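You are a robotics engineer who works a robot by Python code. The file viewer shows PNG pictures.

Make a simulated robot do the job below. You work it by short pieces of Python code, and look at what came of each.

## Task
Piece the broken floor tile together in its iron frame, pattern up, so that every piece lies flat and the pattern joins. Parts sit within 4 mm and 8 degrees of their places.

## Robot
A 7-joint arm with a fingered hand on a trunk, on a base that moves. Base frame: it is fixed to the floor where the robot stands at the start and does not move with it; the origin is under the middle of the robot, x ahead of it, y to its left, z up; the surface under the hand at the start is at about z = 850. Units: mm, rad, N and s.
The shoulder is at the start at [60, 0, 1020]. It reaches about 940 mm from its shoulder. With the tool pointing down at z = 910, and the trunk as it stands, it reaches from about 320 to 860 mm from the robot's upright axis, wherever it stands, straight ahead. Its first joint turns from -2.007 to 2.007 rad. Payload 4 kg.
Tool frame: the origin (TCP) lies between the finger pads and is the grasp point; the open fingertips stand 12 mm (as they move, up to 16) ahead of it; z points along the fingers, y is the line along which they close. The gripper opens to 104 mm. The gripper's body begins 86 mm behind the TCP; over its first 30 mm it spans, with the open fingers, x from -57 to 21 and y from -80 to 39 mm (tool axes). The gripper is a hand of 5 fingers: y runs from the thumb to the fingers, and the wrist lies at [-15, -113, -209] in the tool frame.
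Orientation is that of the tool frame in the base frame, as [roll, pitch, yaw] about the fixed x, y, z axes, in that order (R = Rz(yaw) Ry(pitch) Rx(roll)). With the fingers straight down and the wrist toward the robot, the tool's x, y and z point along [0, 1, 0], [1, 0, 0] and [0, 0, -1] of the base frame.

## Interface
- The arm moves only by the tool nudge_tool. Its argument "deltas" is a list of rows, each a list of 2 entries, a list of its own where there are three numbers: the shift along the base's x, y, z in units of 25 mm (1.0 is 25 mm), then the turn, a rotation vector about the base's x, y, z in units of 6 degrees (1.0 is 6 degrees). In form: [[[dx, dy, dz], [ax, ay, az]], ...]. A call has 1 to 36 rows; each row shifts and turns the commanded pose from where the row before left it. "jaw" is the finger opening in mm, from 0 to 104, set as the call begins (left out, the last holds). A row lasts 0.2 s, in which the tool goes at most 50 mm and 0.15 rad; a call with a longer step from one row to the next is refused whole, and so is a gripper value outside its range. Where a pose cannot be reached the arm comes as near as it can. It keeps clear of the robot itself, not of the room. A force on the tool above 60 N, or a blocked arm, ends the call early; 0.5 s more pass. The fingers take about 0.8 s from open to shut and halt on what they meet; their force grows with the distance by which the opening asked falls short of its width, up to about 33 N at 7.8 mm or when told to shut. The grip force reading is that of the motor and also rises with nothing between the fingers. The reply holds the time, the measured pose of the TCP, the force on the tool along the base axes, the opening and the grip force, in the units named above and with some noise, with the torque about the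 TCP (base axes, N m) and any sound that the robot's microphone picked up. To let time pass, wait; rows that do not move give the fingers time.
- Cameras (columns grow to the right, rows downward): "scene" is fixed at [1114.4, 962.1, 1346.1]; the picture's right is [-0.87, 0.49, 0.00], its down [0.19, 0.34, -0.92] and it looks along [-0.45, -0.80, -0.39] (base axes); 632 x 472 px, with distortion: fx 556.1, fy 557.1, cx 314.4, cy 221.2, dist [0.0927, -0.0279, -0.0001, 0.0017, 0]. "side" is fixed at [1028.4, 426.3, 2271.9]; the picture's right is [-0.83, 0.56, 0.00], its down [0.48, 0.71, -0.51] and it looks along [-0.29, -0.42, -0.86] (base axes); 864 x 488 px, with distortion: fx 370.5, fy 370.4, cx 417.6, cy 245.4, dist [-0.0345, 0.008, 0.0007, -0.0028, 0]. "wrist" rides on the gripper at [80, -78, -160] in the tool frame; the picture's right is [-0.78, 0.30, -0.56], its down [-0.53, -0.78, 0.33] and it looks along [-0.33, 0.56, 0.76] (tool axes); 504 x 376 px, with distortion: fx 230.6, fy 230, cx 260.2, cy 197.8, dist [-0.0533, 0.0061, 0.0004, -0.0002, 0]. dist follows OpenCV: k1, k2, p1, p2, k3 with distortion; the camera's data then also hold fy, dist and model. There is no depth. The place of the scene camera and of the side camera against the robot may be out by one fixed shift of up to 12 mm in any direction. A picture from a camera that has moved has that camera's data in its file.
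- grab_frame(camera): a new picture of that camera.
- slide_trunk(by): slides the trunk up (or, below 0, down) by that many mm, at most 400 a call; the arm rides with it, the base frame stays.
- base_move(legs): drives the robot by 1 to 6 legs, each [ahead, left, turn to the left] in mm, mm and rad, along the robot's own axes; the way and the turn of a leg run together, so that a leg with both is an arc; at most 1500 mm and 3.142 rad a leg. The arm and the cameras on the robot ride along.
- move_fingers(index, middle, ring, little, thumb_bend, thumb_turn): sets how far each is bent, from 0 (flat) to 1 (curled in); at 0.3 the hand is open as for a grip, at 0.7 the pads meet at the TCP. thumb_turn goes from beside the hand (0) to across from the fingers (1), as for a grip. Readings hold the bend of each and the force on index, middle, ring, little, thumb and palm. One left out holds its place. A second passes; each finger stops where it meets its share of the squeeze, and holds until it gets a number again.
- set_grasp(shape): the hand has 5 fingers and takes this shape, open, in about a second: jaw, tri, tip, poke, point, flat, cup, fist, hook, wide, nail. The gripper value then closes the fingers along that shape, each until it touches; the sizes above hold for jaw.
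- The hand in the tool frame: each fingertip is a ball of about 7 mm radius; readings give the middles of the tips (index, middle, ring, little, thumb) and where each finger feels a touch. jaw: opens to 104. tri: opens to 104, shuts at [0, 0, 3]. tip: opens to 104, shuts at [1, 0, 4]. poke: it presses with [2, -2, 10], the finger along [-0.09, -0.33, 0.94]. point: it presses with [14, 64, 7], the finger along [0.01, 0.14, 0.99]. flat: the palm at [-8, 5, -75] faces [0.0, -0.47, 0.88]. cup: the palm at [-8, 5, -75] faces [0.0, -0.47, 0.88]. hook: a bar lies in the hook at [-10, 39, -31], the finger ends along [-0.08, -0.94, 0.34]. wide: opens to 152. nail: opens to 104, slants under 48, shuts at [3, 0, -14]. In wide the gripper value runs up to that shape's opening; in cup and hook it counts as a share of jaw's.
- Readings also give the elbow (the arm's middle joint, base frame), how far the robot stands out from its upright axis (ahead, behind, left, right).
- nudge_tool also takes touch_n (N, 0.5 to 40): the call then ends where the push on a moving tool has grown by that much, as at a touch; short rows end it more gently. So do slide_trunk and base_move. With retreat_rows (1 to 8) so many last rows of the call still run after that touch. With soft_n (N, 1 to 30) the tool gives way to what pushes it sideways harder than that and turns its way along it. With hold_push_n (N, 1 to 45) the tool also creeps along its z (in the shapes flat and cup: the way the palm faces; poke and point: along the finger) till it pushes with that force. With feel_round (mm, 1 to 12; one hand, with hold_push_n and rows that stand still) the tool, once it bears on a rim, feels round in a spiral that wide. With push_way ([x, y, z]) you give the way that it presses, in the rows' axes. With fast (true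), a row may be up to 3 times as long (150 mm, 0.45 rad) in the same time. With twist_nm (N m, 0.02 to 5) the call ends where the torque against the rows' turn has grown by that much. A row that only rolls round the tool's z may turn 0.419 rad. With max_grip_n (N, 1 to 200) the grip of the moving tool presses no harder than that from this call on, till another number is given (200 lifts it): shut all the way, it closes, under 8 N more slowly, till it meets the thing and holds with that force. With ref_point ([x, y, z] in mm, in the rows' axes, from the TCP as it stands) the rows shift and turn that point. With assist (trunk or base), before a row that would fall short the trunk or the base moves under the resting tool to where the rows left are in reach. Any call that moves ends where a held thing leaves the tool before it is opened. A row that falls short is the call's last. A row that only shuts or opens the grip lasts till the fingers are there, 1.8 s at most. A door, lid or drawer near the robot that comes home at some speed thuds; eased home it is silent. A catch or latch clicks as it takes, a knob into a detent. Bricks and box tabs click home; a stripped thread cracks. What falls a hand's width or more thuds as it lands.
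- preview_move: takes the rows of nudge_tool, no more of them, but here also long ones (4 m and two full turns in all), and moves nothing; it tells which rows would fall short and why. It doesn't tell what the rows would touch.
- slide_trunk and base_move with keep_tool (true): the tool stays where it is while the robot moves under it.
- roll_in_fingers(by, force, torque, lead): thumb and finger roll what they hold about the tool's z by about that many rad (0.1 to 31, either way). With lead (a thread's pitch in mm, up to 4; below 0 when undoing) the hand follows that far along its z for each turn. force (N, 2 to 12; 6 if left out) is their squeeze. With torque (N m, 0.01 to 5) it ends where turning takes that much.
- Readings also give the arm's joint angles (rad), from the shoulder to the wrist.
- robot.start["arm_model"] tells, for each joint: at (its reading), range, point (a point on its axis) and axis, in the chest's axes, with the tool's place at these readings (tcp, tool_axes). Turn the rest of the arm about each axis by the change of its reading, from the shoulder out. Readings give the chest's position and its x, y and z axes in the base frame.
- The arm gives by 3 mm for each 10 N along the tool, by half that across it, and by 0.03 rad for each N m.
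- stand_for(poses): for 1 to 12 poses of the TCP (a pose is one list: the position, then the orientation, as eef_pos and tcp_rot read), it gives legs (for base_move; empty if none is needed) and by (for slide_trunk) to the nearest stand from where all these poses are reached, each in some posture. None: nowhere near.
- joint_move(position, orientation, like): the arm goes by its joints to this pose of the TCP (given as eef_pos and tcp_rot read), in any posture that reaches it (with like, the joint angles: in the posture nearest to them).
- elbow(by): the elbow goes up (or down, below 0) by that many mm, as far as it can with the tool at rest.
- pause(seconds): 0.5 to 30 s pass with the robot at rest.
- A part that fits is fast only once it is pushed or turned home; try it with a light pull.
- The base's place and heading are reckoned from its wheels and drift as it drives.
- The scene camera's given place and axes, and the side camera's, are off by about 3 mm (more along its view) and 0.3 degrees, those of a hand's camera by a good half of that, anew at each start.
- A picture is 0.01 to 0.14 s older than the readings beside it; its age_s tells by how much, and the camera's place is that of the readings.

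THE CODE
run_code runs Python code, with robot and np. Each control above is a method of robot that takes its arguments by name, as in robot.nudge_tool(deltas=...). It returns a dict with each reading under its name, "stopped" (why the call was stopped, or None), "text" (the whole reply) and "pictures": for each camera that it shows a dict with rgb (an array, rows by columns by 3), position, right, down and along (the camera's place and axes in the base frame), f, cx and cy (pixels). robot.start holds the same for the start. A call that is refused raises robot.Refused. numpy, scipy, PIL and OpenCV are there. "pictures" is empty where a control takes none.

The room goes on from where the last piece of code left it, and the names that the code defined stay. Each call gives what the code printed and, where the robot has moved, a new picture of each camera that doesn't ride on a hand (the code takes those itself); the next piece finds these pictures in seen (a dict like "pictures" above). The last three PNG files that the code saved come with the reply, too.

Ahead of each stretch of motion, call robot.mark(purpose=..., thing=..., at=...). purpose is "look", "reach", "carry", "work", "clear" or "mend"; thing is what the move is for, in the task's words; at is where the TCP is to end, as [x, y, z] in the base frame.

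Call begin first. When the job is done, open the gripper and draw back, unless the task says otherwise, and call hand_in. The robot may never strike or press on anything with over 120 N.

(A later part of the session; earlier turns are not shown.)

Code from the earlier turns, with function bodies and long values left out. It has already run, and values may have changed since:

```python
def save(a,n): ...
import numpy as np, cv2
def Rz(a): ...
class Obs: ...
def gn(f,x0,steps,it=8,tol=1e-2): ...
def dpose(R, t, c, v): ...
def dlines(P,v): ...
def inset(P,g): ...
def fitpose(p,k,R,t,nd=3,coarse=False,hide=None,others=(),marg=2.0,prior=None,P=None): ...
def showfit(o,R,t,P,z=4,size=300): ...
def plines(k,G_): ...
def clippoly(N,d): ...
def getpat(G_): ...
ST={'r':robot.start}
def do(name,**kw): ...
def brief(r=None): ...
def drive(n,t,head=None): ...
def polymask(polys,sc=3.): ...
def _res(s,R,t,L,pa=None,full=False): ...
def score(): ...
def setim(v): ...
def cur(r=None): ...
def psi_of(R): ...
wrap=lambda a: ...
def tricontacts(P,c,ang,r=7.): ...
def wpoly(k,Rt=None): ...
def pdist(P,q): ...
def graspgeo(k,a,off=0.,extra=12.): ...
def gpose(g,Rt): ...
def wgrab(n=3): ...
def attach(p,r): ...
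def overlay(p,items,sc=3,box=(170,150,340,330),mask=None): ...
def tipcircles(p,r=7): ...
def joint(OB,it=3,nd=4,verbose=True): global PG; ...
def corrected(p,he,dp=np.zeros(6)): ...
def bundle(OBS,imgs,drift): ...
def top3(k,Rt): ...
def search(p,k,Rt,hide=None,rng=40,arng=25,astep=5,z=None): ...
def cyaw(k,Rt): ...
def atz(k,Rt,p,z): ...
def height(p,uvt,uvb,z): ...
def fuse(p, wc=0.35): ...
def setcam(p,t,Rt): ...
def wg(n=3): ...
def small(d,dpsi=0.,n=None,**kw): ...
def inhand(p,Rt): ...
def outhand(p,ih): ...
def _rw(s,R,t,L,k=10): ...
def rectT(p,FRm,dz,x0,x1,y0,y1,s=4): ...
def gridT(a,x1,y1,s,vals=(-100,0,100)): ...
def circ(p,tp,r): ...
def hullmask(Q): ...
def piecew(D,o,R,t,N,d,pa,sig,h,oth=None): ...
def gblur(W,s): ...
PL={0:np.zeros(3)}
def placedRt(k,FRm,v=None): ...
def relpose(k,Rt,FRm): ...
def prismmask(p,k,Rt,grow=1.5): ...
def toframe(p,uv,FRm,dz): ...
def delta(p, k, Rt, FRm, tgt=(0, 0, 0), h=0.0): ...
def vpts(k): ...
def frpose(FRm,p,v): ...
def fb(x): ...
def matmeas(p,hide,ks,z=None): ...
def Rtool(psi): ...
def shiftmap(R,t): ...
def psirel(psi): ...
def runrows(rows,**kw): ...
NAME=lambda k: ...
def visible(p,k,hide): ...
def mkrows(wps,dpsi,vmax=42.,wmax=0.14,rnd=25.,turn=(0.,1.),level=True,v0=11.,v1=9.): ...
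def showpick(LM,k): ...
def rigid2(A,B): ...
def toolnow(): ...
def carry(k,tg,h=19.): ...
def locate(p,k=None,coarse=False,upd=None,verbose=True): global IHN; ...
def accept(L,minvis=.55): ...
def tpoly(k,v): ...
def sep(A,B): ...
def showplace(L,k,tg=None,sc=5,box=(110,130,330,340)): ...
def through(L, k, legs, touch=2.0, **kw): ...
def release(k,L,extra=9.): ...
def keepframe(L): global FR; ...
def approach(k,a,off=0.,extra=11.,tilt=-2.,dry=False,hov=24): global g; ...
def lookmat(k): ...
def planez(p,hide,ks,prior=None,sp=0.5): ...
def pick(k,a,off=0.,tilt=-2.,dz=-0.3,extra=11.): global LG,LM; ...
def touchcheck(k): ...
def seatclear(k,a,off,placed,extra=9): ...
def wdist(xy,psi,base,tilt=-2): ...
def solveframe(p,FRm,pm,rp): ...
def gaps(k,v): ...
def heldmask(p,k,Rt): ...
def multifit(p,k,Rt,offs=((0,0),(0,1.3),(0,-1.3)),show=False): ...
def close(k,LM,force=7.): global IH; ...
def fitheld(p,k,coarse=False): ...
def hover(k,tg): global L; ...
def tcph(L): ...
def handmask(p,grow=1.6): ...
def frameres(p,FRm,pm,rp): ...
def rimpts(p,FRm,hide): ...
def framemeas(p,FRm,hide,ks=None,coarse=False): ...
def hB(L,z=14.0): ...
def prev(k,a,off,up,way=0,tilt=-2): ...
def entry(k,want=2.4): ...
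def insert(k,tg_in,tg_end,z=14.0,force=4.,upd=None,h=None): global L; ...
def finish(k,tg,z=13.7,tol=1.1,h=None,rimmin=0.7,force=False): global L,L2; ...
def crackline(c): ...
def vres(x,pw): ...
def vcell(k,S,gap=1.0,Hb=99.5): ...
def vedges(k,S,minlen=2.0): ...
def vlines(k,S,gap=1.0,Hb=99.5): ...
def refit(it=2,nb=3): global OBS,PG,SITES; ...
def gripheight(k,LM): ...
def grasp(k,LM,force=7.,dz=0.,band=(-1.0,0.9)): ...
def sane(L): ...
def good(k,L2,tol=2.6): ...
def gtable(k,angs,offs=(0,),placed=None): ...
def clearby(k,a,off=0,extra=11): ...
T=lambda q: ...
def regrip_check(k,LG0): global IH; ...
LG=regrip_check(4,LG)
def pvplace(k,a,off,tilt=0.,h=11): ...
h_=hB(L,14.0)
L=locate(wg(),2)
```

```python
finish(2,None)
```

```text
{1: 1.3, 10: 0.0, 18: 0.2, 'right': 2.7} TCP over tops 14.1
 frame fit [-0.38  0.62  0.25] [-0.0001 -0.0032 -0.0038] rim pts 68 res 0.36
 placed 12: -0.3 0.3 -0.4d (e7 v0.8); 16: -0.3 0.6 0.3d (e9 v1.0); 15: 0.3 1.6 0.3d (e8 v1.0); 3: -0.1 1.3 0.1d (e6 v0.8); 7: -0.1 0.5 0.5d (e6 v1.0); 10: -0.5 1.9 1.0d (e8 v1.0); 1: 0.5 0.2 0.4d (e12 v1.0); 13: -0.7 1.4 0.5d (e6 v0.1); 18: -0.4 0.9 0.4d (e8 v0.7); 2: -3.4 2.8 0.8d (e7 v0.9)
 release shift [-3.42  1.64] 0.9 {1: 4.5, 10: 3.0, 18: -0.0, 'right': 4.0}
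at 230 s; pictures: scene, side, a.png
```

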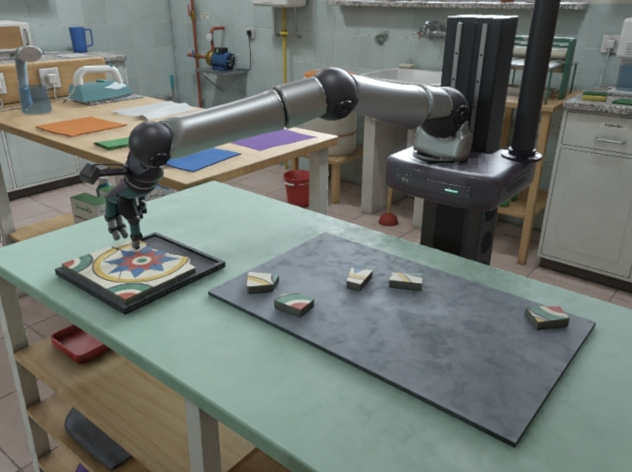

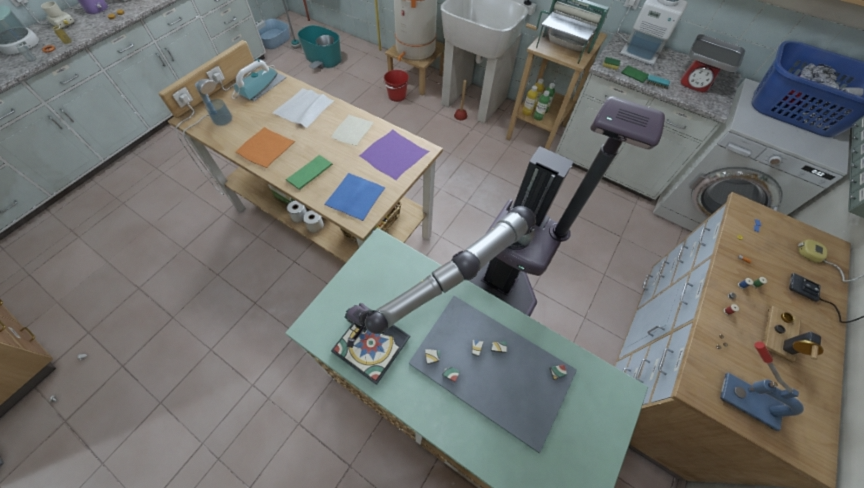

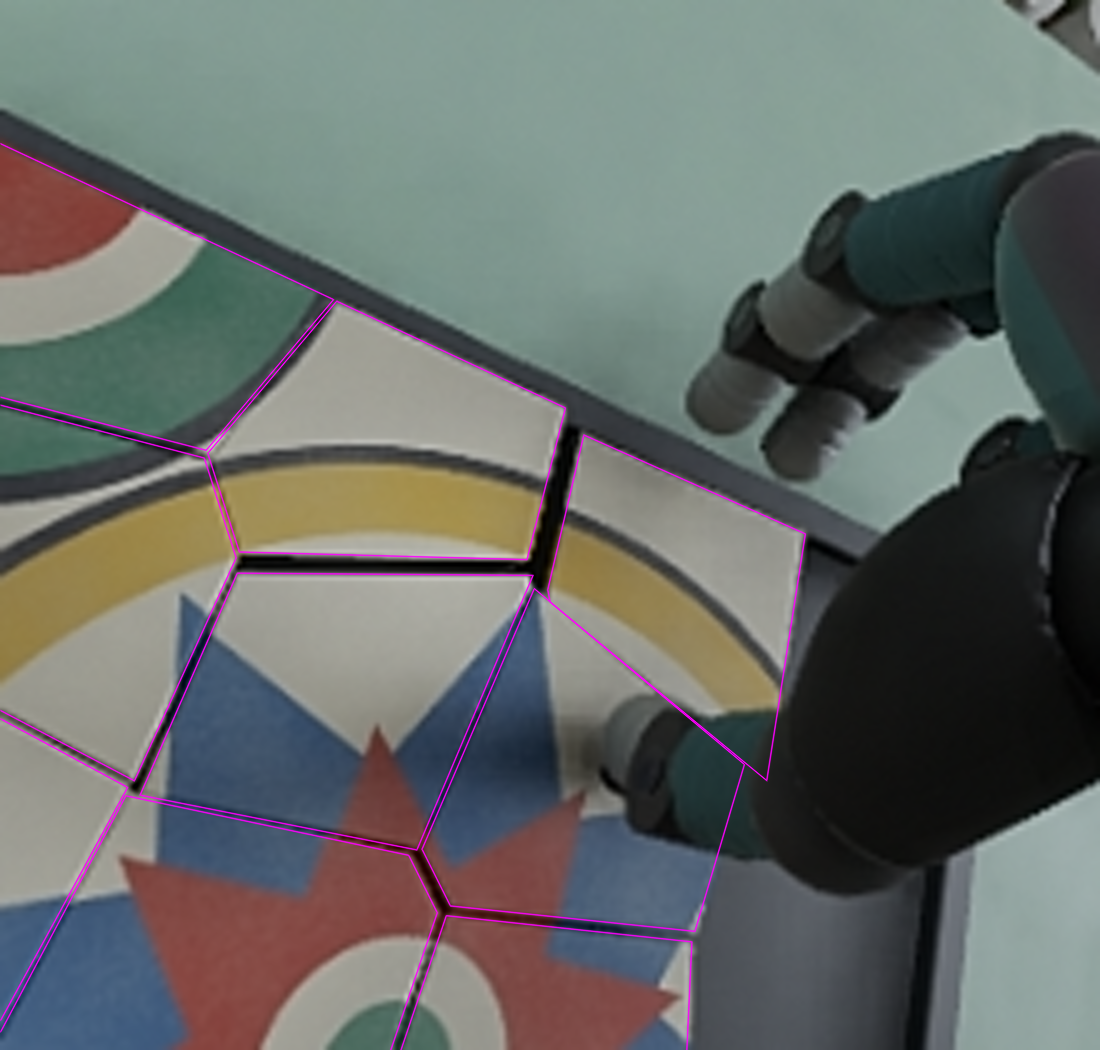

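```python
gtable(8,[275,95],(-2,0,2)); pvplace(8,275,0,h=2); pvplace(8,95,0,h=2)
gtable(11,[88,268],(0,2)); pvplace(11,88,2,h=2); pvplace(11,268,0,h=2)
gtable(5,[276,96],(-2,0,2)); pvplace(5,276,0,h=2); pvplace(5,96,0,h=2)
gtable(9,[10],(0,)); gtable(6,[358],(2,))
```

```text
8 275 -2 w 38.7 clear 171.0 ct [(27.2, -5.0, 1.0, 17.1), (25.6, -5.0, 1.0, 18.7), (26.3, -5.0, 3.0, 24.3)] seat [np.float64(12.0), np.float64(29.2), np.float64(23.2)] yaw -133
8 275 0 w 39.0 clear 169.1 ct [(27.4, -5.0, 1.0, 15.1), (25.8, -5.0, 1.0, 20.7), (26.5, -5.0, 3.0, 26.3)] seat [np.float64(10.0), np.float64(27.2), np.float64(21.2)] yaw -133
8 275 2 w 39.4 clear 167.3 ct [(27.5, -5.0, 1.0, 13.1), (26.0, -5.0, 1.0, 22.7), (26.6, -5.0, 3.0, 24.6)] seat [np.float64(8.1), np.float64(25.2), np.float64(19.3)] yaw -133
8 95 -2 w 39.5 clear 174.5 ct [(25.9, 5.0, 3.0, 20.2), (27.5, 5.0, 3.0, 15.2), (26.8, 5.0, 1.0, 21.2)] seat [np.float64(27.3), np.float64(9.9), np.float64(16.0)] yaw 47
8 95 0 w 39.2 clear 176.3 ct [(25.8, 5.0, 3.0, 18.2), (27.3, 5.0, 3.0, 17.2), (26.6, 5.0, 1.0, 23.2)] seat [np.float64(29.3), np.float64(11.9), np.float64(17.9)] yaw 47
8 95 2 w 38.8 clear 178.2 ct [(25.6, 5.0, 3.0, 16.2), (27.1, 5.0, 3.0, 19.2), (26.5, 5.0, 1.0, 25.2)] seat [np.float64(31.3), np.float64(13.9), np.float64(19.9)] yaw 47
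8 275 pick yaw -133 place yaw -85 [ 903. -122.  877.] every row is in reach
fingertips at the last pose, as now bent (base frame): [[924.0, -146.0, 871.0], [909.0, -155.0, 871.0], [878.0, -130.0, 933.0], [867.0, -134.0, 941.0], [889.0, -96.0, 871.0]]
8 95 pick yaw 47 place yaw 95 [ 903. -122.  877.] would fall short: row 17, 18 (row 17: joint 4 at its end (1 is at the shoulder); short by 76.0 mm and 0.087 rad; no clear posture reaches the last pose from here; it does with the base 200.0 mm ahead and 0.0 to the left; with assist the robot looks for a place from which the rows are in reach)
fingertips at the last pose, as now bent (base frame): [[883.0, -102.0, 871.0], [898.0, -93.0, 871.0], [929.0, -119.0, 933.0], [940.0, -115.0, 941.0], [918.0, -153.0, 871.0]]
11 88 0 w 40.4 clear 56.6 ct [(25.7, 2.0, 0.0, 16.7), (26.3, 2.0, 0.0, 17.9), (28.4, -0.1, 2.0, 11.0)] seat [np.float64(29.8), np.float64(12.6), np.float64(5.6)] yaw 4
11 88 2 w 40.4 clear 58.6 ct [(25.7, 2.0, 0.0, 14.7), (26.3, 2.0, 0.0, 19.9), (28.4, -0.1, 2.0, 13.0)] seat [np.float64(31.8), np.float64(14.5), np.float64(7.5)] yaw 4
11 268 0 w 40.4 clear 48.7 ct [(28.4, 0.1, 2.0, 2.9), (28.4, 0.1, 2.0, 14.6), (26.0, -2.0, 0.0, 24.8)] seat [np.float64(-1.8), np.float64(14.7), np.float64(21.8)] yaw -176
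11 268 2 w 40.5 clear 46.8 ct [(28.4, 0.1, 2.0, 0.9), (28.4, 0.1, 2.0, 16.6), (26.1, -2.0, 0.0, 25.3)] seat [np.float64(-3.7), np.float64(12.7), np.float64(19.8)] yaw -176
11 88 pick yaw 4 place yaw 88 [840.  24. 877.] every row is in reach
fingertips at the last pose, as now bent (base frame): [[822.0, 47.0, 871.0], [839.0, 54.0, 871.0], [866.0, 25.0, 933.0], [878.0, 28.0, 941.0], [851.0, -8.0, 871.0]]
11 268 pick yaw -176 place yaw -92 [842.  25. 877.] would fall short: row 4, 5, 6, 7, 8, 9, 10, 11, 12 (row 4: joint 6 at its end (1 is at the shoulder); short by 4.0 mm and 0.017 rad; another posture of the arm reaches the last pose; with assist the robot looks for a place from which the rows are in reach)
fingertips at the last pose, as now bent (base frame): [[860.0, -1.0, 871.0], [844.0, -8.0, 871.0], [816.0, 21.0, 933.0], [805.0, 18.0, 941.0], [832.0, 53.0, 871.0]]
5 276 -2 w 32.6 clear 19.1 ct [(24.0, -6.6, 1.0, 19.3), (21.9, -6.6, 1.0, 19.4), (23.7, -7.9, 3.0, 24.2)] seat [np.float64(11.3), np.float64(28.9), np.float64(18.9)] yaw 108
5 276 0 w 33.1 clear 18.8 ct [(24.2, -6.6, 1.0, 17.3), (22.2, -6.6, 1.0, 21.4), (24.0, -7.9, 3.0, 22.2)] seat [np.float64(9.3), np.float64(26.8), np.float64(16.9)] yaw 108
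5 276 2 w 33.7 clear 18.4 ct [(24.4, -6.6, 1.0, 15.3), (22.4, -6.6, 1.0, 23.4), (24.2, -7.9, 3.0, 20.2)] seat [np.float64(7.3), np.float64(24.8), np.float64(15.0)] yaw 108
5 96 -2 w 33.8 clear 18.5 ct [(23.1, 7.9, 3.0, 21.4), (25.5, 7.9, 3.0, 10.7), (23.5, 6.6, 1.0, 23.4)] seat [np.float64(22.6), np.float64(5.0), np.float64(16.3)] yaw -72
5 96 0 w 33.3 clear 18.8 ct [(22.8, 7.9, 3.0, 19.4), (25.3, 7.9, 3.0, 12.7), (23.3, 6.6, 1.0, 25.4)] seat [np.float64(24.6), np.float64(7.0), np.float64(18.3)] yaw -72
5 96 2 w 32.8 clear 19.3 ct [(22.5, 7.9, 3.0, 17.4), (25.0, 7.9, 3.0, 14.7), (23.0, 6.6, 1.0, 27.4)] seat [np.float64(26.6), np.float64(9.0), np.float64(20.3)] yaw -72
5 276 pick yaw 108 place yaw -84 [877. -55. 877.] every row is in reach
fingertips at the last pose, as now bent (base frame): [[899.0, -78.0, 871.0], [883.0, -88.0, 871.0], [852.0, -63.0, 933.0], [841.0, -67.0, 941.0], [863.0, -28.0, 871.0]]
5 96 pick yaw -72 place yaw 96 [877. -55. 877.] would fall short: row 17, 18 (row 17: joint 4 at its end (1 is at the shoulder); short by 21.0 mm and 0.157 rad; no clear posture reaches the last pose from here; it does with the base 100.0 mm ahead and 0.0 to the left; it does with the tool turned by [0.244, -0.471, 0.0] rad about the base axes; with assist the robot looks for a place from which the rows are in reach)
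fingertips at the last pose, as now bent (base frame): [[856.0, -35.0, 871.0], [872.0, -26.0, 871.0], [902.0, -51.0, 933.0], [914.0, -46.0, 941.0], [892.0, -85.0, 871.0]]
9 10 0 w 44.4 clear 29.8 ct [(28.2, 11.3, 3.0, 16.2), (31.7, 11.3, 3.0, 8.1), (28.4, 10.0, 0.0, 23.8)] seat [np.float64(-20.8), np.float64(-15.8), np.float64(42.3)] yaw 38
6 358 2 w 55.0 clear 14.7 ct [(36.5, -4.4, 2.0, 6.5), (35.1, -4.4, 2.0, 4.8), (33.3, -2.0, 0.0, 14.4)] seat [np.float64(-15.7), np.float64(-14.0), np.float64(52.8)] yaw -65
at 230 s; pictures: scene, side
```

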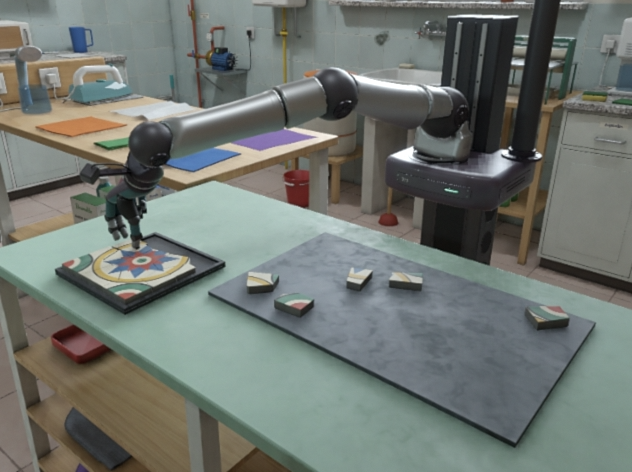

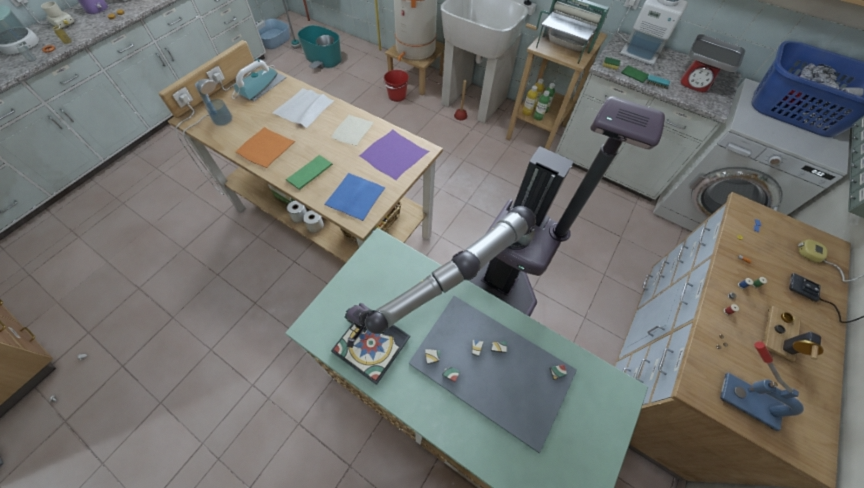

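```python
pick(8,275,0,tilt=-2,dz=0.9); print(LG and LG['ok'])
```

```text
piece 8 w 39.0 open 51.6 clear 169.1 turn -36 yaw -133
found 8 match 0.93 rms 5.2 moved [ 0.5 -1.4  0.  -0.1]
 others [(6, [-0.6, -0.5])] 
 plane 872.37 [[872.6, 0.5], [872.4, 0.7], [871.9, 0.7]]
 clear now 167.7
descend [  0.   -1.1 -22.8] -0.3
 height error -0.7
{'finger_gap': 34.1, 'finger forces': [3.5, 3.0, 0.0, 0.0, 6.5, 0.0], 'mean force': [0.08, 0.06, 0.2]}
 at grip moved [-0.1 -0.4 -0.1  0.7] rms 5.6 plane 872.5 2 TCP over top 2.55 touch [(-1.5, -1.1), (-0.8, -0.9), (1.4, -1.6)]
True
at 240 s; pictures: scene, side, a.png
```

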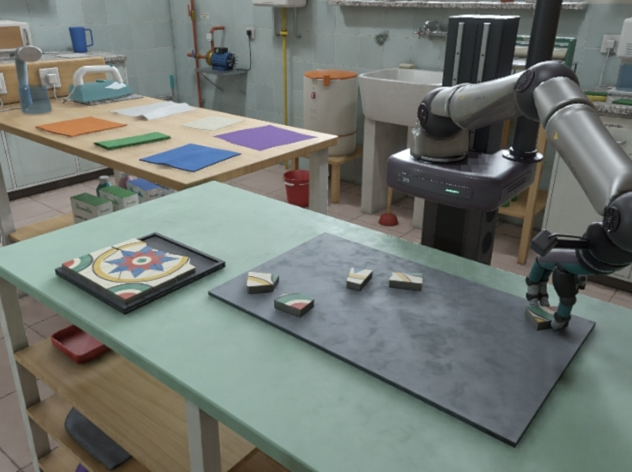

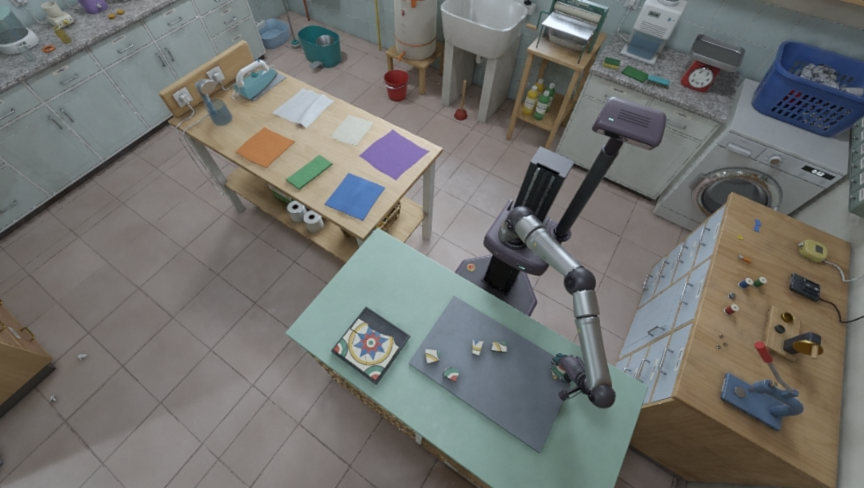

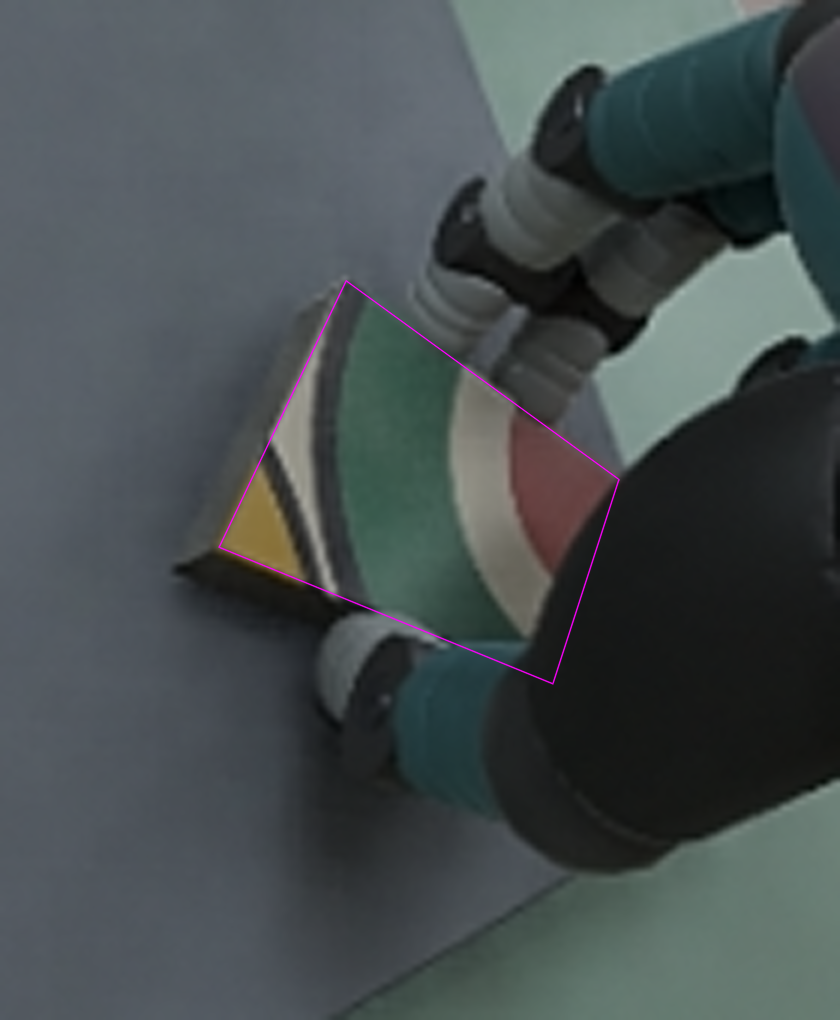

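```python
tg=(-5.5,1.2,0.); print(gaps(8,tg))
hover(8,tg)
```

```text
{2: 2.8, 'near': -4.0, 'right': 2.7}
carry turn 47 to yaw -86
{'eef_pos': [894.8, -123.0, 894.3], 'finger_gap': 34.4, 'finger forces': [3.4, 2.9, 0.1, 0.1, 6.3, 0.1], 'joint angles': [0.101, 1.056, -0.497, 1.051, -0.278, 0.833, 1.358]}
 in hand moved [ 0.19 -0.28  0.09] turned [-0.1 -0.1  0. ] rms 11.4
 frame fit [ 0.3  -0.92 -0.12] [-0.0015 -0.0047  0.0007] rim pts 54 res 0.37
 placed 3: -0.1 1.3 0.0d (e9 v1.0); 15: 0.3 1.6 0.3d (e8 v1.0); 16: -0.3 0.6 0.4d (e11 v1.0); 18: -0.3 0.9 0.6d (e8 v1.0); 10: -0.5 1.8 1.0d (e8 v1.0); 4: -0.8 1.0 -0.7d (e8 v0.3); 7: -0.1 0.5 0.5d (e6 v1.0); 1: 0.4 0.2 0.4d (e8 v1.0); 2: -3.4 2.8 0.8d (e6 v1.0)
 held at [-7.79  2.86] 0.31 h 19.41
{2: 5.2, 'near': -6.4, 'right': 4.2} {2: 2.9, 'near': -4.0, 'right': 2.7} TCP over tops 22.1
at 246 s; pictures: scene, side, a.png
```

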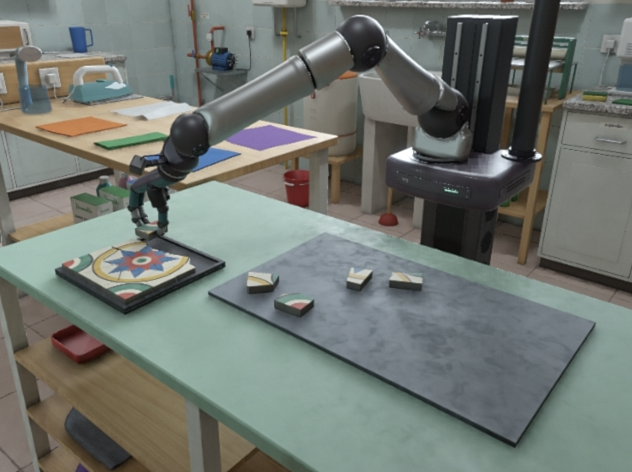

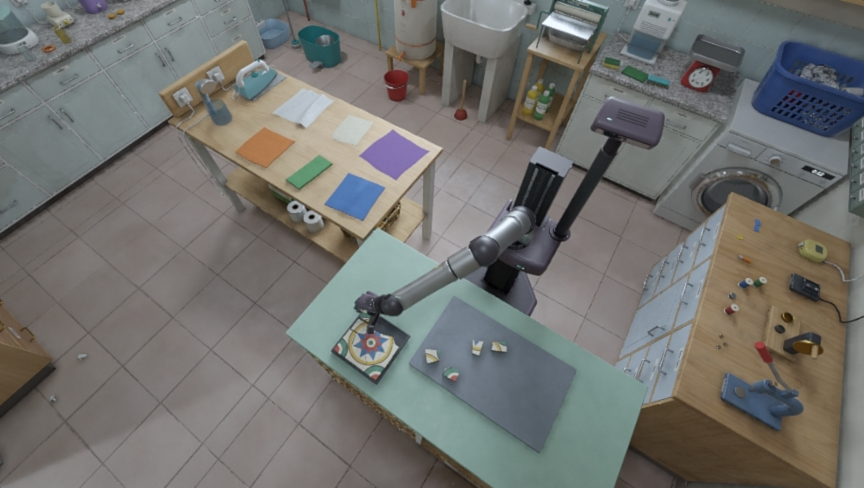

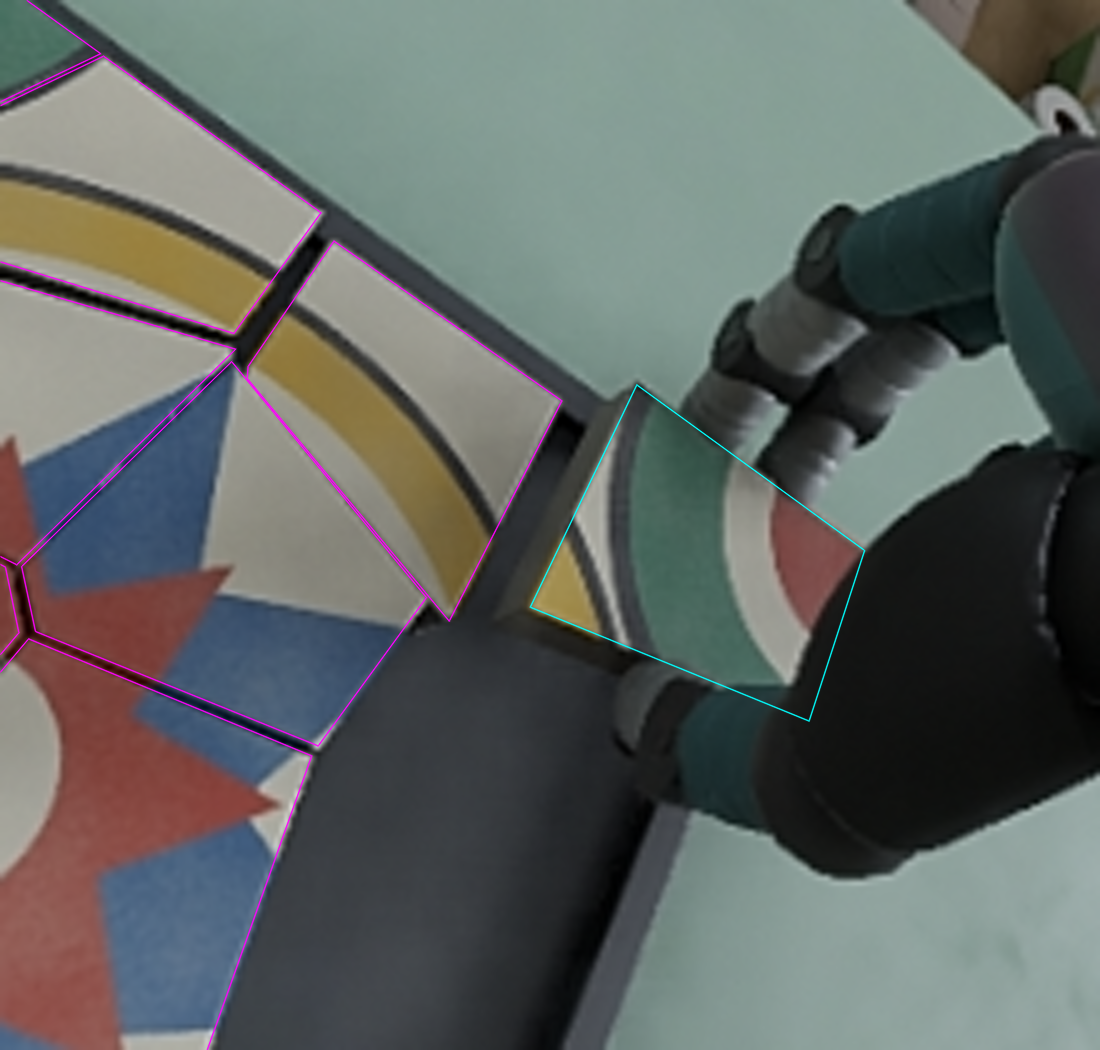

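```python
r=through(L,8,[((-6.0,3.2,0),8.0,3),((0.7,0.4,0),7.5,3)],touch=2.5)
PL[2]=np.array([-0.4,1.4,0.005])
L=locate(wg(),8); accept(L); keepframe(L); print(gaps(8,L['v']),'TCP over tops',round(tcph(L),1)); save(showplace(L,8),'a.png')
```

```text
{'eef_pos': [905.5, -122.0, 881.7], 'finger_gap': 34.4, 'contact_force': [-0.8, 0.3, -1.2], 'finger forces': [3.5, 2.8, 0.0, 0.0, 6.4, 0.0], 'touch': [[8.5, 19.4, 4.0], [-7.7, 18.2, 4.0], None, None, [0.8, -21.4, 3.0]]}
 in hand moved [ 0.41 -0.25  0.14] turned [-0.1 -0.6  0.9] rms 11.0
 frame fit [ 0.33  0.06 -0.11] [ 0.0021 -0.0012 -0.0026] rim pts 48 res 2.51
 placed 3: -0.1 1.4 -0.2d (e9 v1.0); 15: 0.1 1.5 0.1d (e8 v1.0); 16: -0.2 0.6 0.1d (e12 v1.0); 18: -0.3 1.2 0.1d (e10 v1.0); 10: -0.8 1.8 0.8d (e8 v1.0); 7: 0.2 0.1 0.2d (e7 v1.0); 1: 0.8 -0.3 -0.1d (e9 v1.0); 2: 1.4 0.2 -1.9d (e8 v0.9); 4: -0.7 1.1 -1.1d (e12 v0.1)
 held at [ 2.05 -0.11] -1.32 h 7.11
{18: 4.0, 2: 0.2, 'near': 3.1, 'right': 0.8} TCP over tops 9.8
at 248 s; pictures: scene, side, a.png
```

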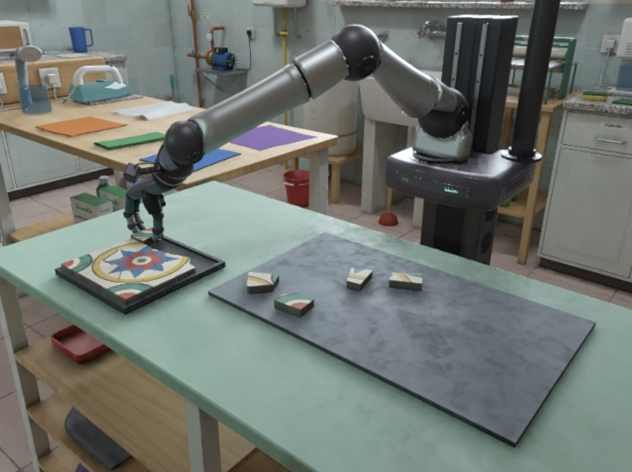

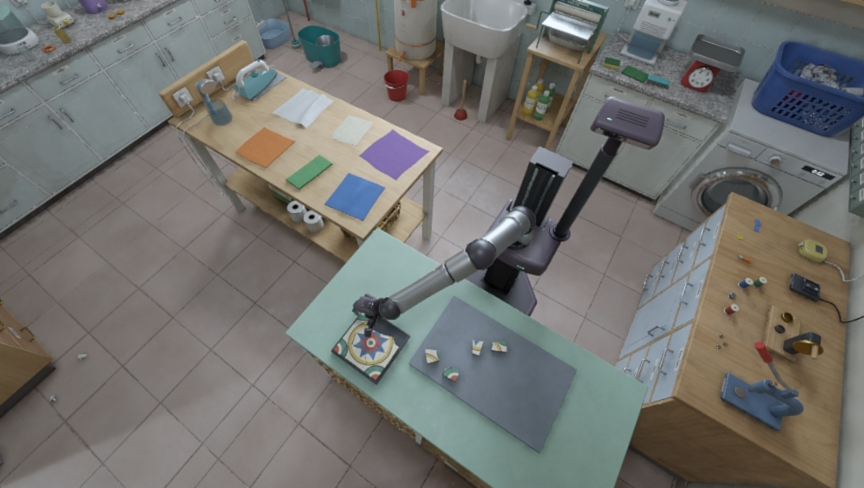

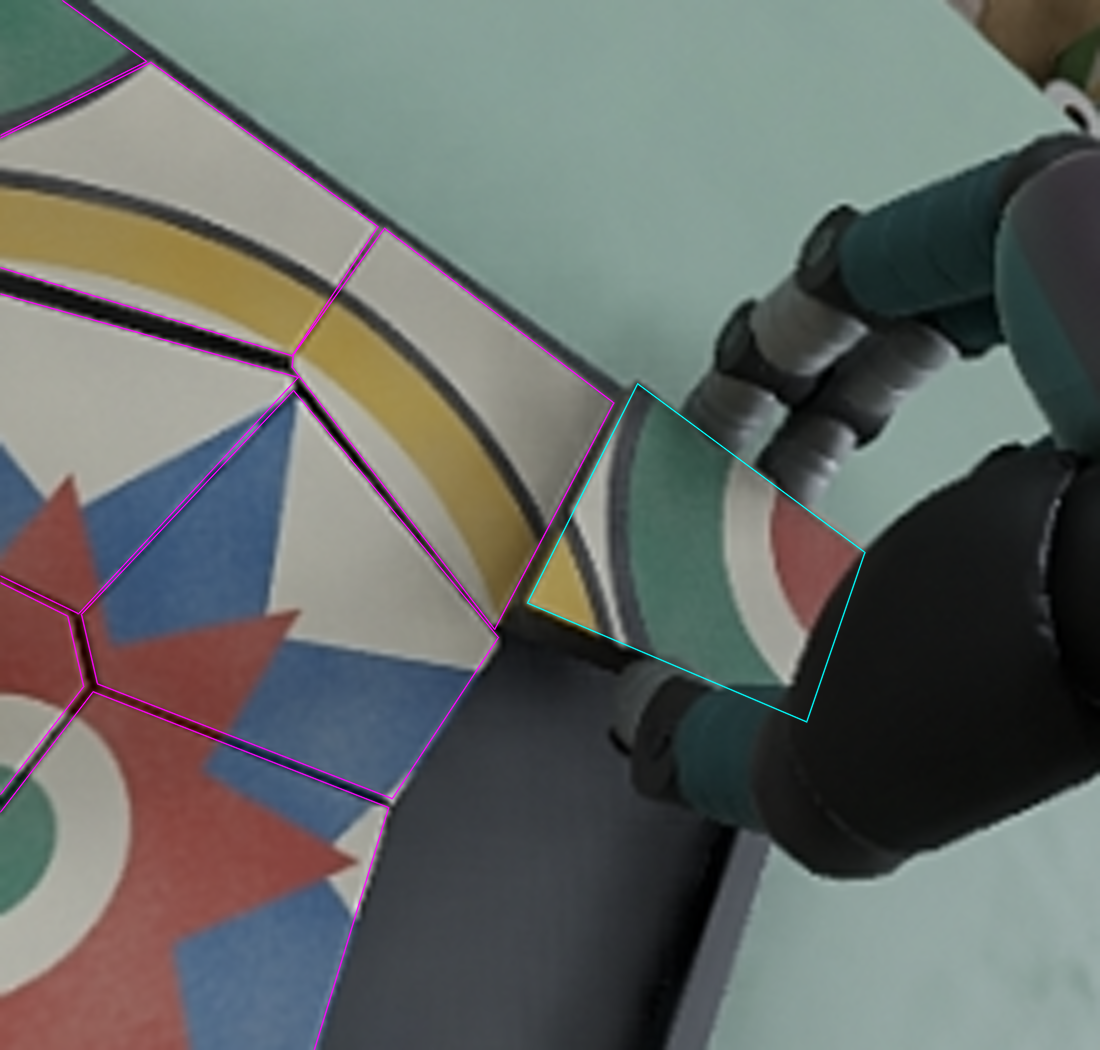

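```python
r=through(L,8,[((0.9,0.6,0),6.0,1),((0.7,0.5,0),1.4,2)],touch=1.6)
L=locate(wg(),8); accept(L); keepframe(L); print(gaps(8,L['v']),'TCP over tops',round(tcph(L),1)); save(showplace(L,8),'a.png')
```

```text
{'eef_pos': [904.5, -122.6, 875.6], 'finger_gap': 34.4, 'contact_force': [0.0, -1.6, -0.7], 'finger forces': [3.4, 3.0, 0.0, 0.1, 6.4, 0.1], 'touch': [[8.6, 18.8, 3.7], [-7.9, 18.2, 3.6], None, None, [1.5, -20.8, 3.4]]}
 in hand moved [ 0.31 -0.26  0.12] turned [ 0.  -0.2  1. ] rms 8.3
 frame fit [ 1.12 -1.19 -0.63] [ 0.0037 -0.0024 -0.0001] rim pts 23 res 0.88
 placed 3: -0.1 1.3 -0.2d (e9 v1.0); 15: 0.1 1.5 0.1d (e8 v1.0); 16: -0.2 0.7 0.1d (e11 v1.0); 10: -0.8 1.9 0.7d (e8 v1.0); 18: -0.3 1.3 0.0d (e8 v1.0); 7: 0.3 0.0 0.2d (e6 v1.0); 1: 0.9 -0.3 -0.0d (e7 v1.0); 2: 1.5 0.1 -2.0d (e8 v0.9); 4: -0.7 1.1 -0.9d (e10 v0.1)
 held at [0.69 0.92] 0.17 h 1.38
{18: 3.2, 2: 1.1, 'near': 2.1, 'right': 2.3} TCP over tops 4.1
at 249 s; pictures: scene, side, a.png
```

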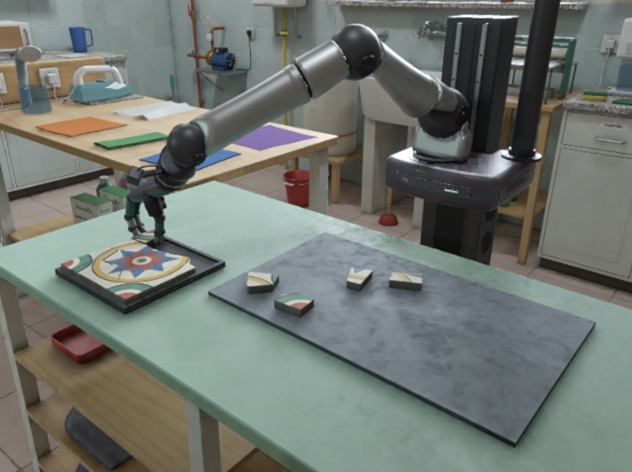

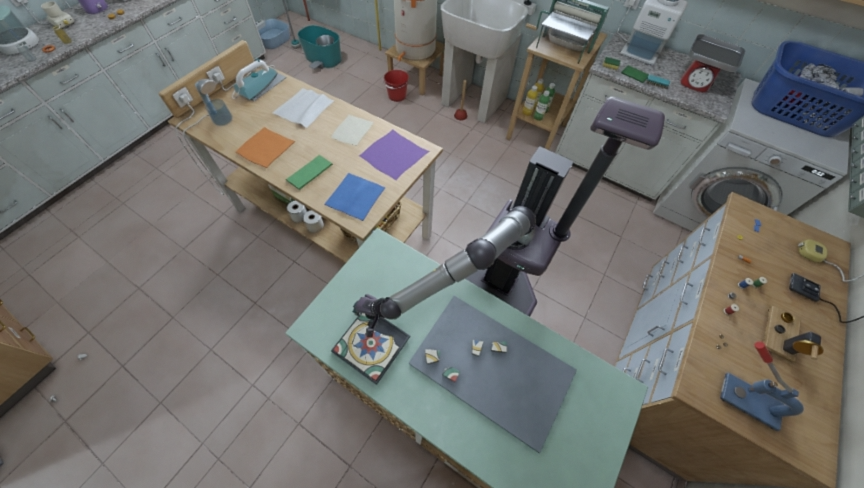

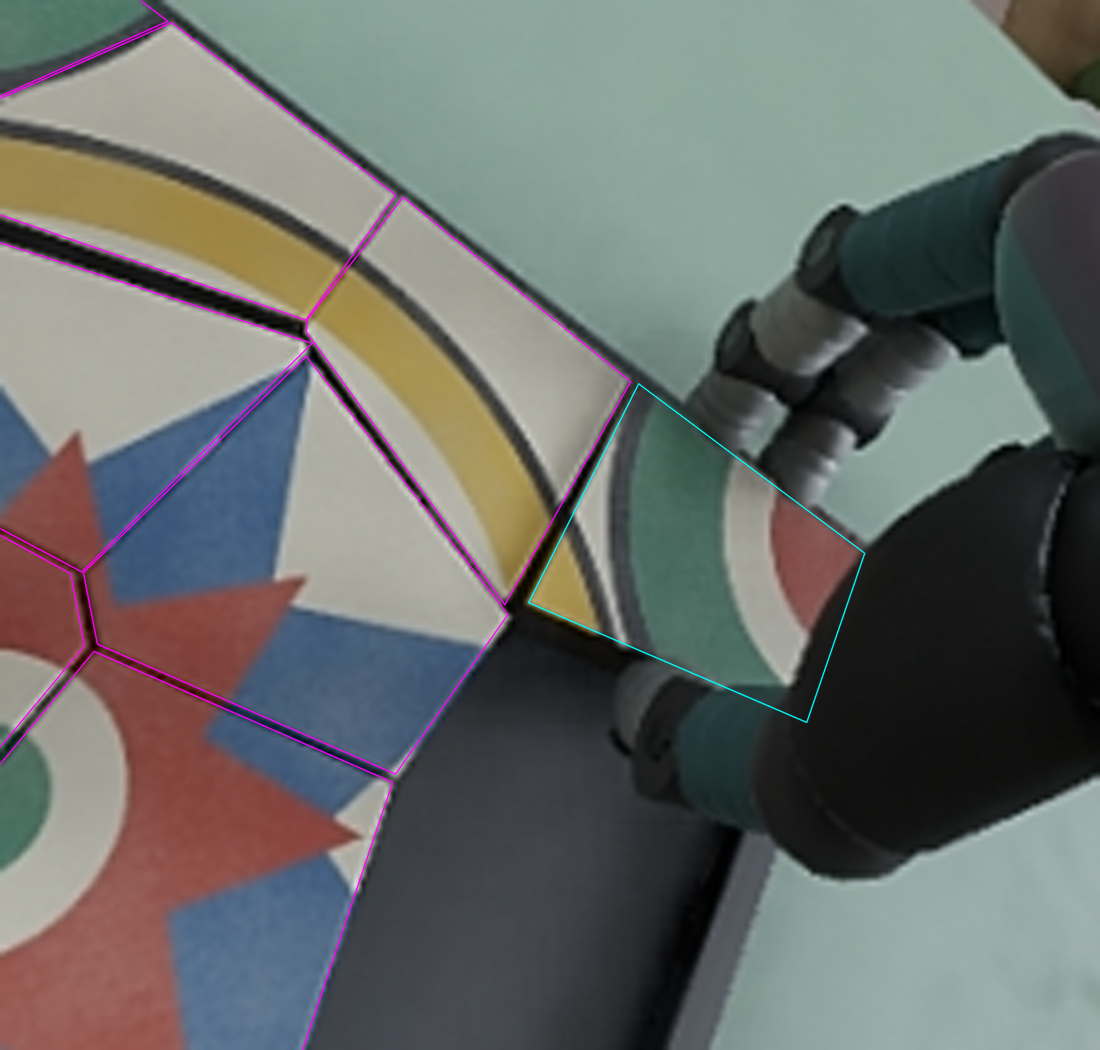

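```python
finish(8,np.array((0.3,-0.5,0)),h=1.1,rimmin=-0.5,tol=1.2)
```

```text
{'eef_pos': [903.8, -124.8, 875.4], 'finger_gap': 34.4, 'contact_force': [0.8, 0.3, -0.6], 'finger forces': [3.4, 3.0, 0.0, 0.0, 6.3, 0.0], 'touch': [[9.9, 19.1, 4.6], [-7.9, 18.1, 3.4], None, None, [1.3, -21.1, 3.3]]}
 in hand moved [ 0.34 -0.22  0.11] turned [-0.  -0.2  0.9] rms 10.0
 frame fit [ 0.24 -0.69 -0.09] [ 0.0013 -0.001  -0.0007] rim pts 16 res 0.55
 placed 3: -0.2 1.4 -0.2d (e8 v1.0); 15: 0.1 1.5 0.1d (e8 v1.0); 16: -0.2 0.6 0.1d (e11 v0.9); 18: -0.3 1.3 0.1d (e8 v1.0); 10: -0.9 1.8 0.7d (e7 v1.0); 7: 0.3 -0.0 0.2d (e6 v1.0); 1: 0.9 -0.3 -0.0d (e7 v1.0); 2: 1.5 -0.0 -1.9d (e6 v0.9); 4: -0.7 1.1 -1.2d (e12 v0.1)
 held at [-0.29 -1.39] 0.28 h 0.92
{18: 5.7, 2: 2.1, 'near': 1.1, 'right': -0.0} TCP over tops 3.6
 frame fit [ 0.06 -0.43 -0.02] [ 0.0008 -0.0002  0.0003] rim pts 19 res 0.51
 placed 3: -0.2 1.4 -0.2d (e8 v1.0); 15: 0.0 1.5 0.1d (e8 v1.0); 16: -0.1 0.6 0.1d (e11 v0.9); 18: -0.3 1.4 0.0d (e8 v1.0); 10: -0.9 1.8 0.8d (e7 v1.0); 7: 0.4 -0.1 0.1d (e6 v1.0); 1: 1.0 -0.4 -0.0d (e7 v1.0); 2: 1.5 -0.1 -1.9d (e7 v1.0); 4: -0.7 1.0 -1.1d (e11 v0.1); 8: -0.0 -1.0 0.3d (e6 v0.9)
 release shift [0.26 0.42] 0.1 {18: 5.2, 2: 1.9, 'near': 1.4, 'right': 0.4}
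at 251 s; pictures: scene, side, a.png
```

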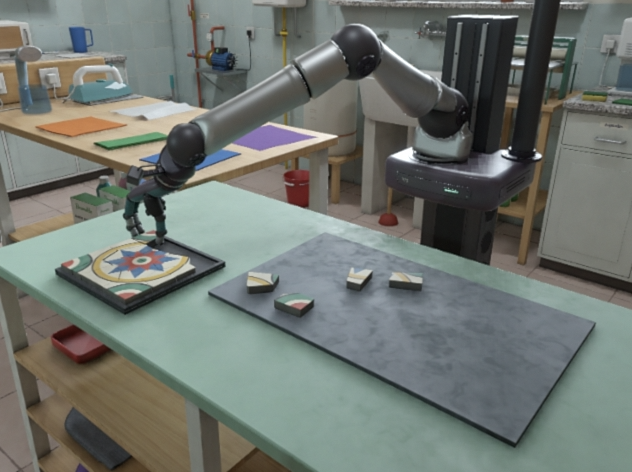

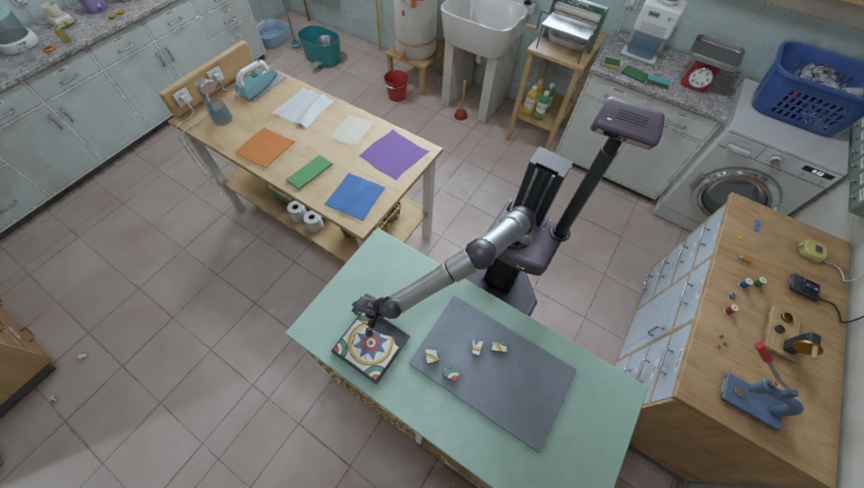

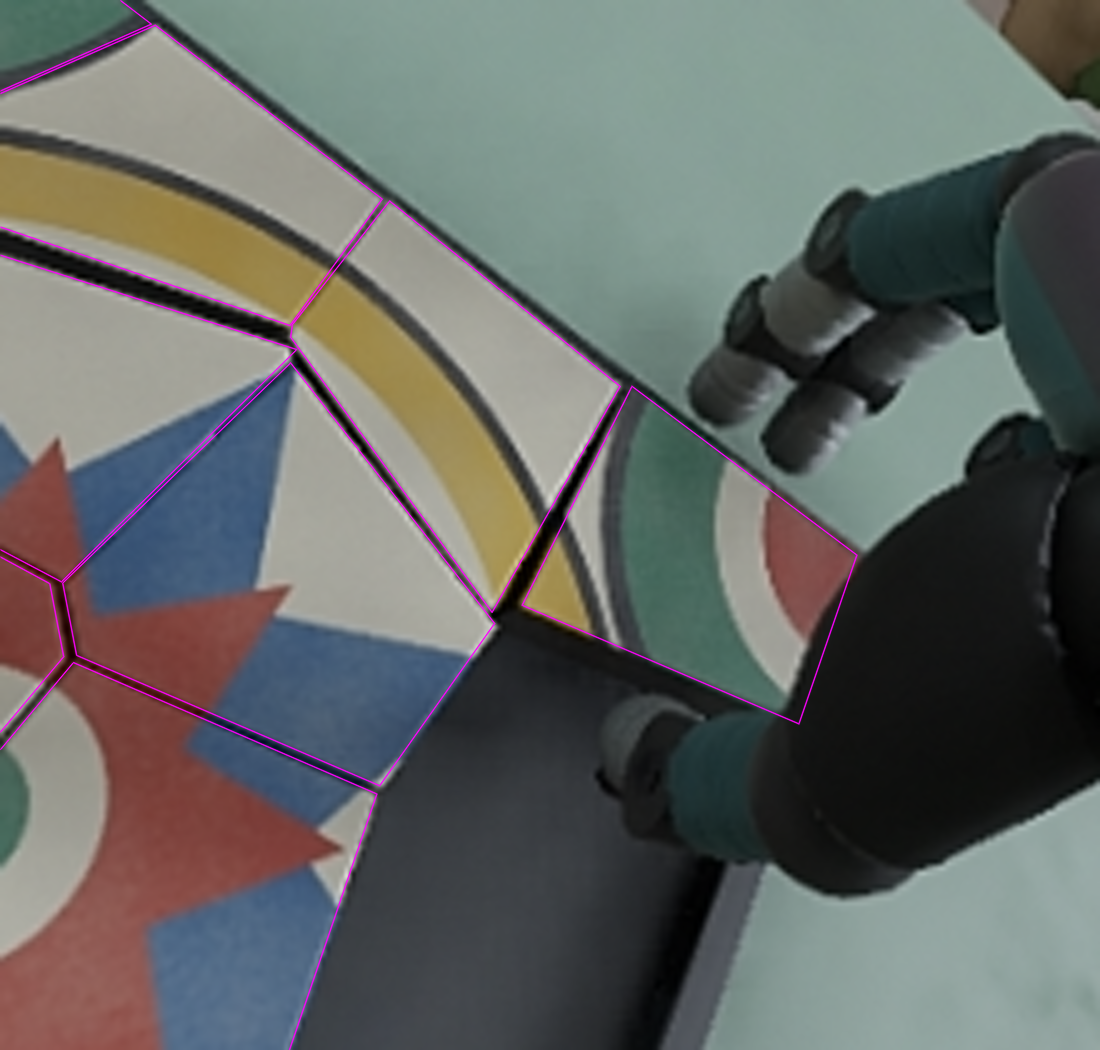

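```python
pick(11,89,3,tilt=-2,dz=0.9); print(LG and LG['ok'])
```

```text
piece 11 w 40.3 open 51.6 clear 59.0 turn 90 yaw 5
found 11 match 0.91 rms 5.9 moved [ 1.9 -0.9  0.  -0.3]
 others [(9, [1.9, -1.6])] 
 plane 872.62 [[872.6, 0.5], [872.4, 0.7], [873.1, 1.0]]
 clear now 56.7
descend [  0.8  -2.3 -22.1] 0.1
 height error 0.29
{'finger_gap': 35.8, 'finger forces': [2.9, 3.8, 0.1, 0.0, 6.6, 0.1], 'mean force': [0.1, -0.01, 0.2]}
 at grip moved [-1.3 -0.7  0.1 -0.4] rms 11.3 plane 872.72 2 TCP over top 3.53 touch [(0.5, 0.2), (0.3, 0.2), (-0.4, 0.0)]
True
at 258 s; pictures: scene, side, a.png
```

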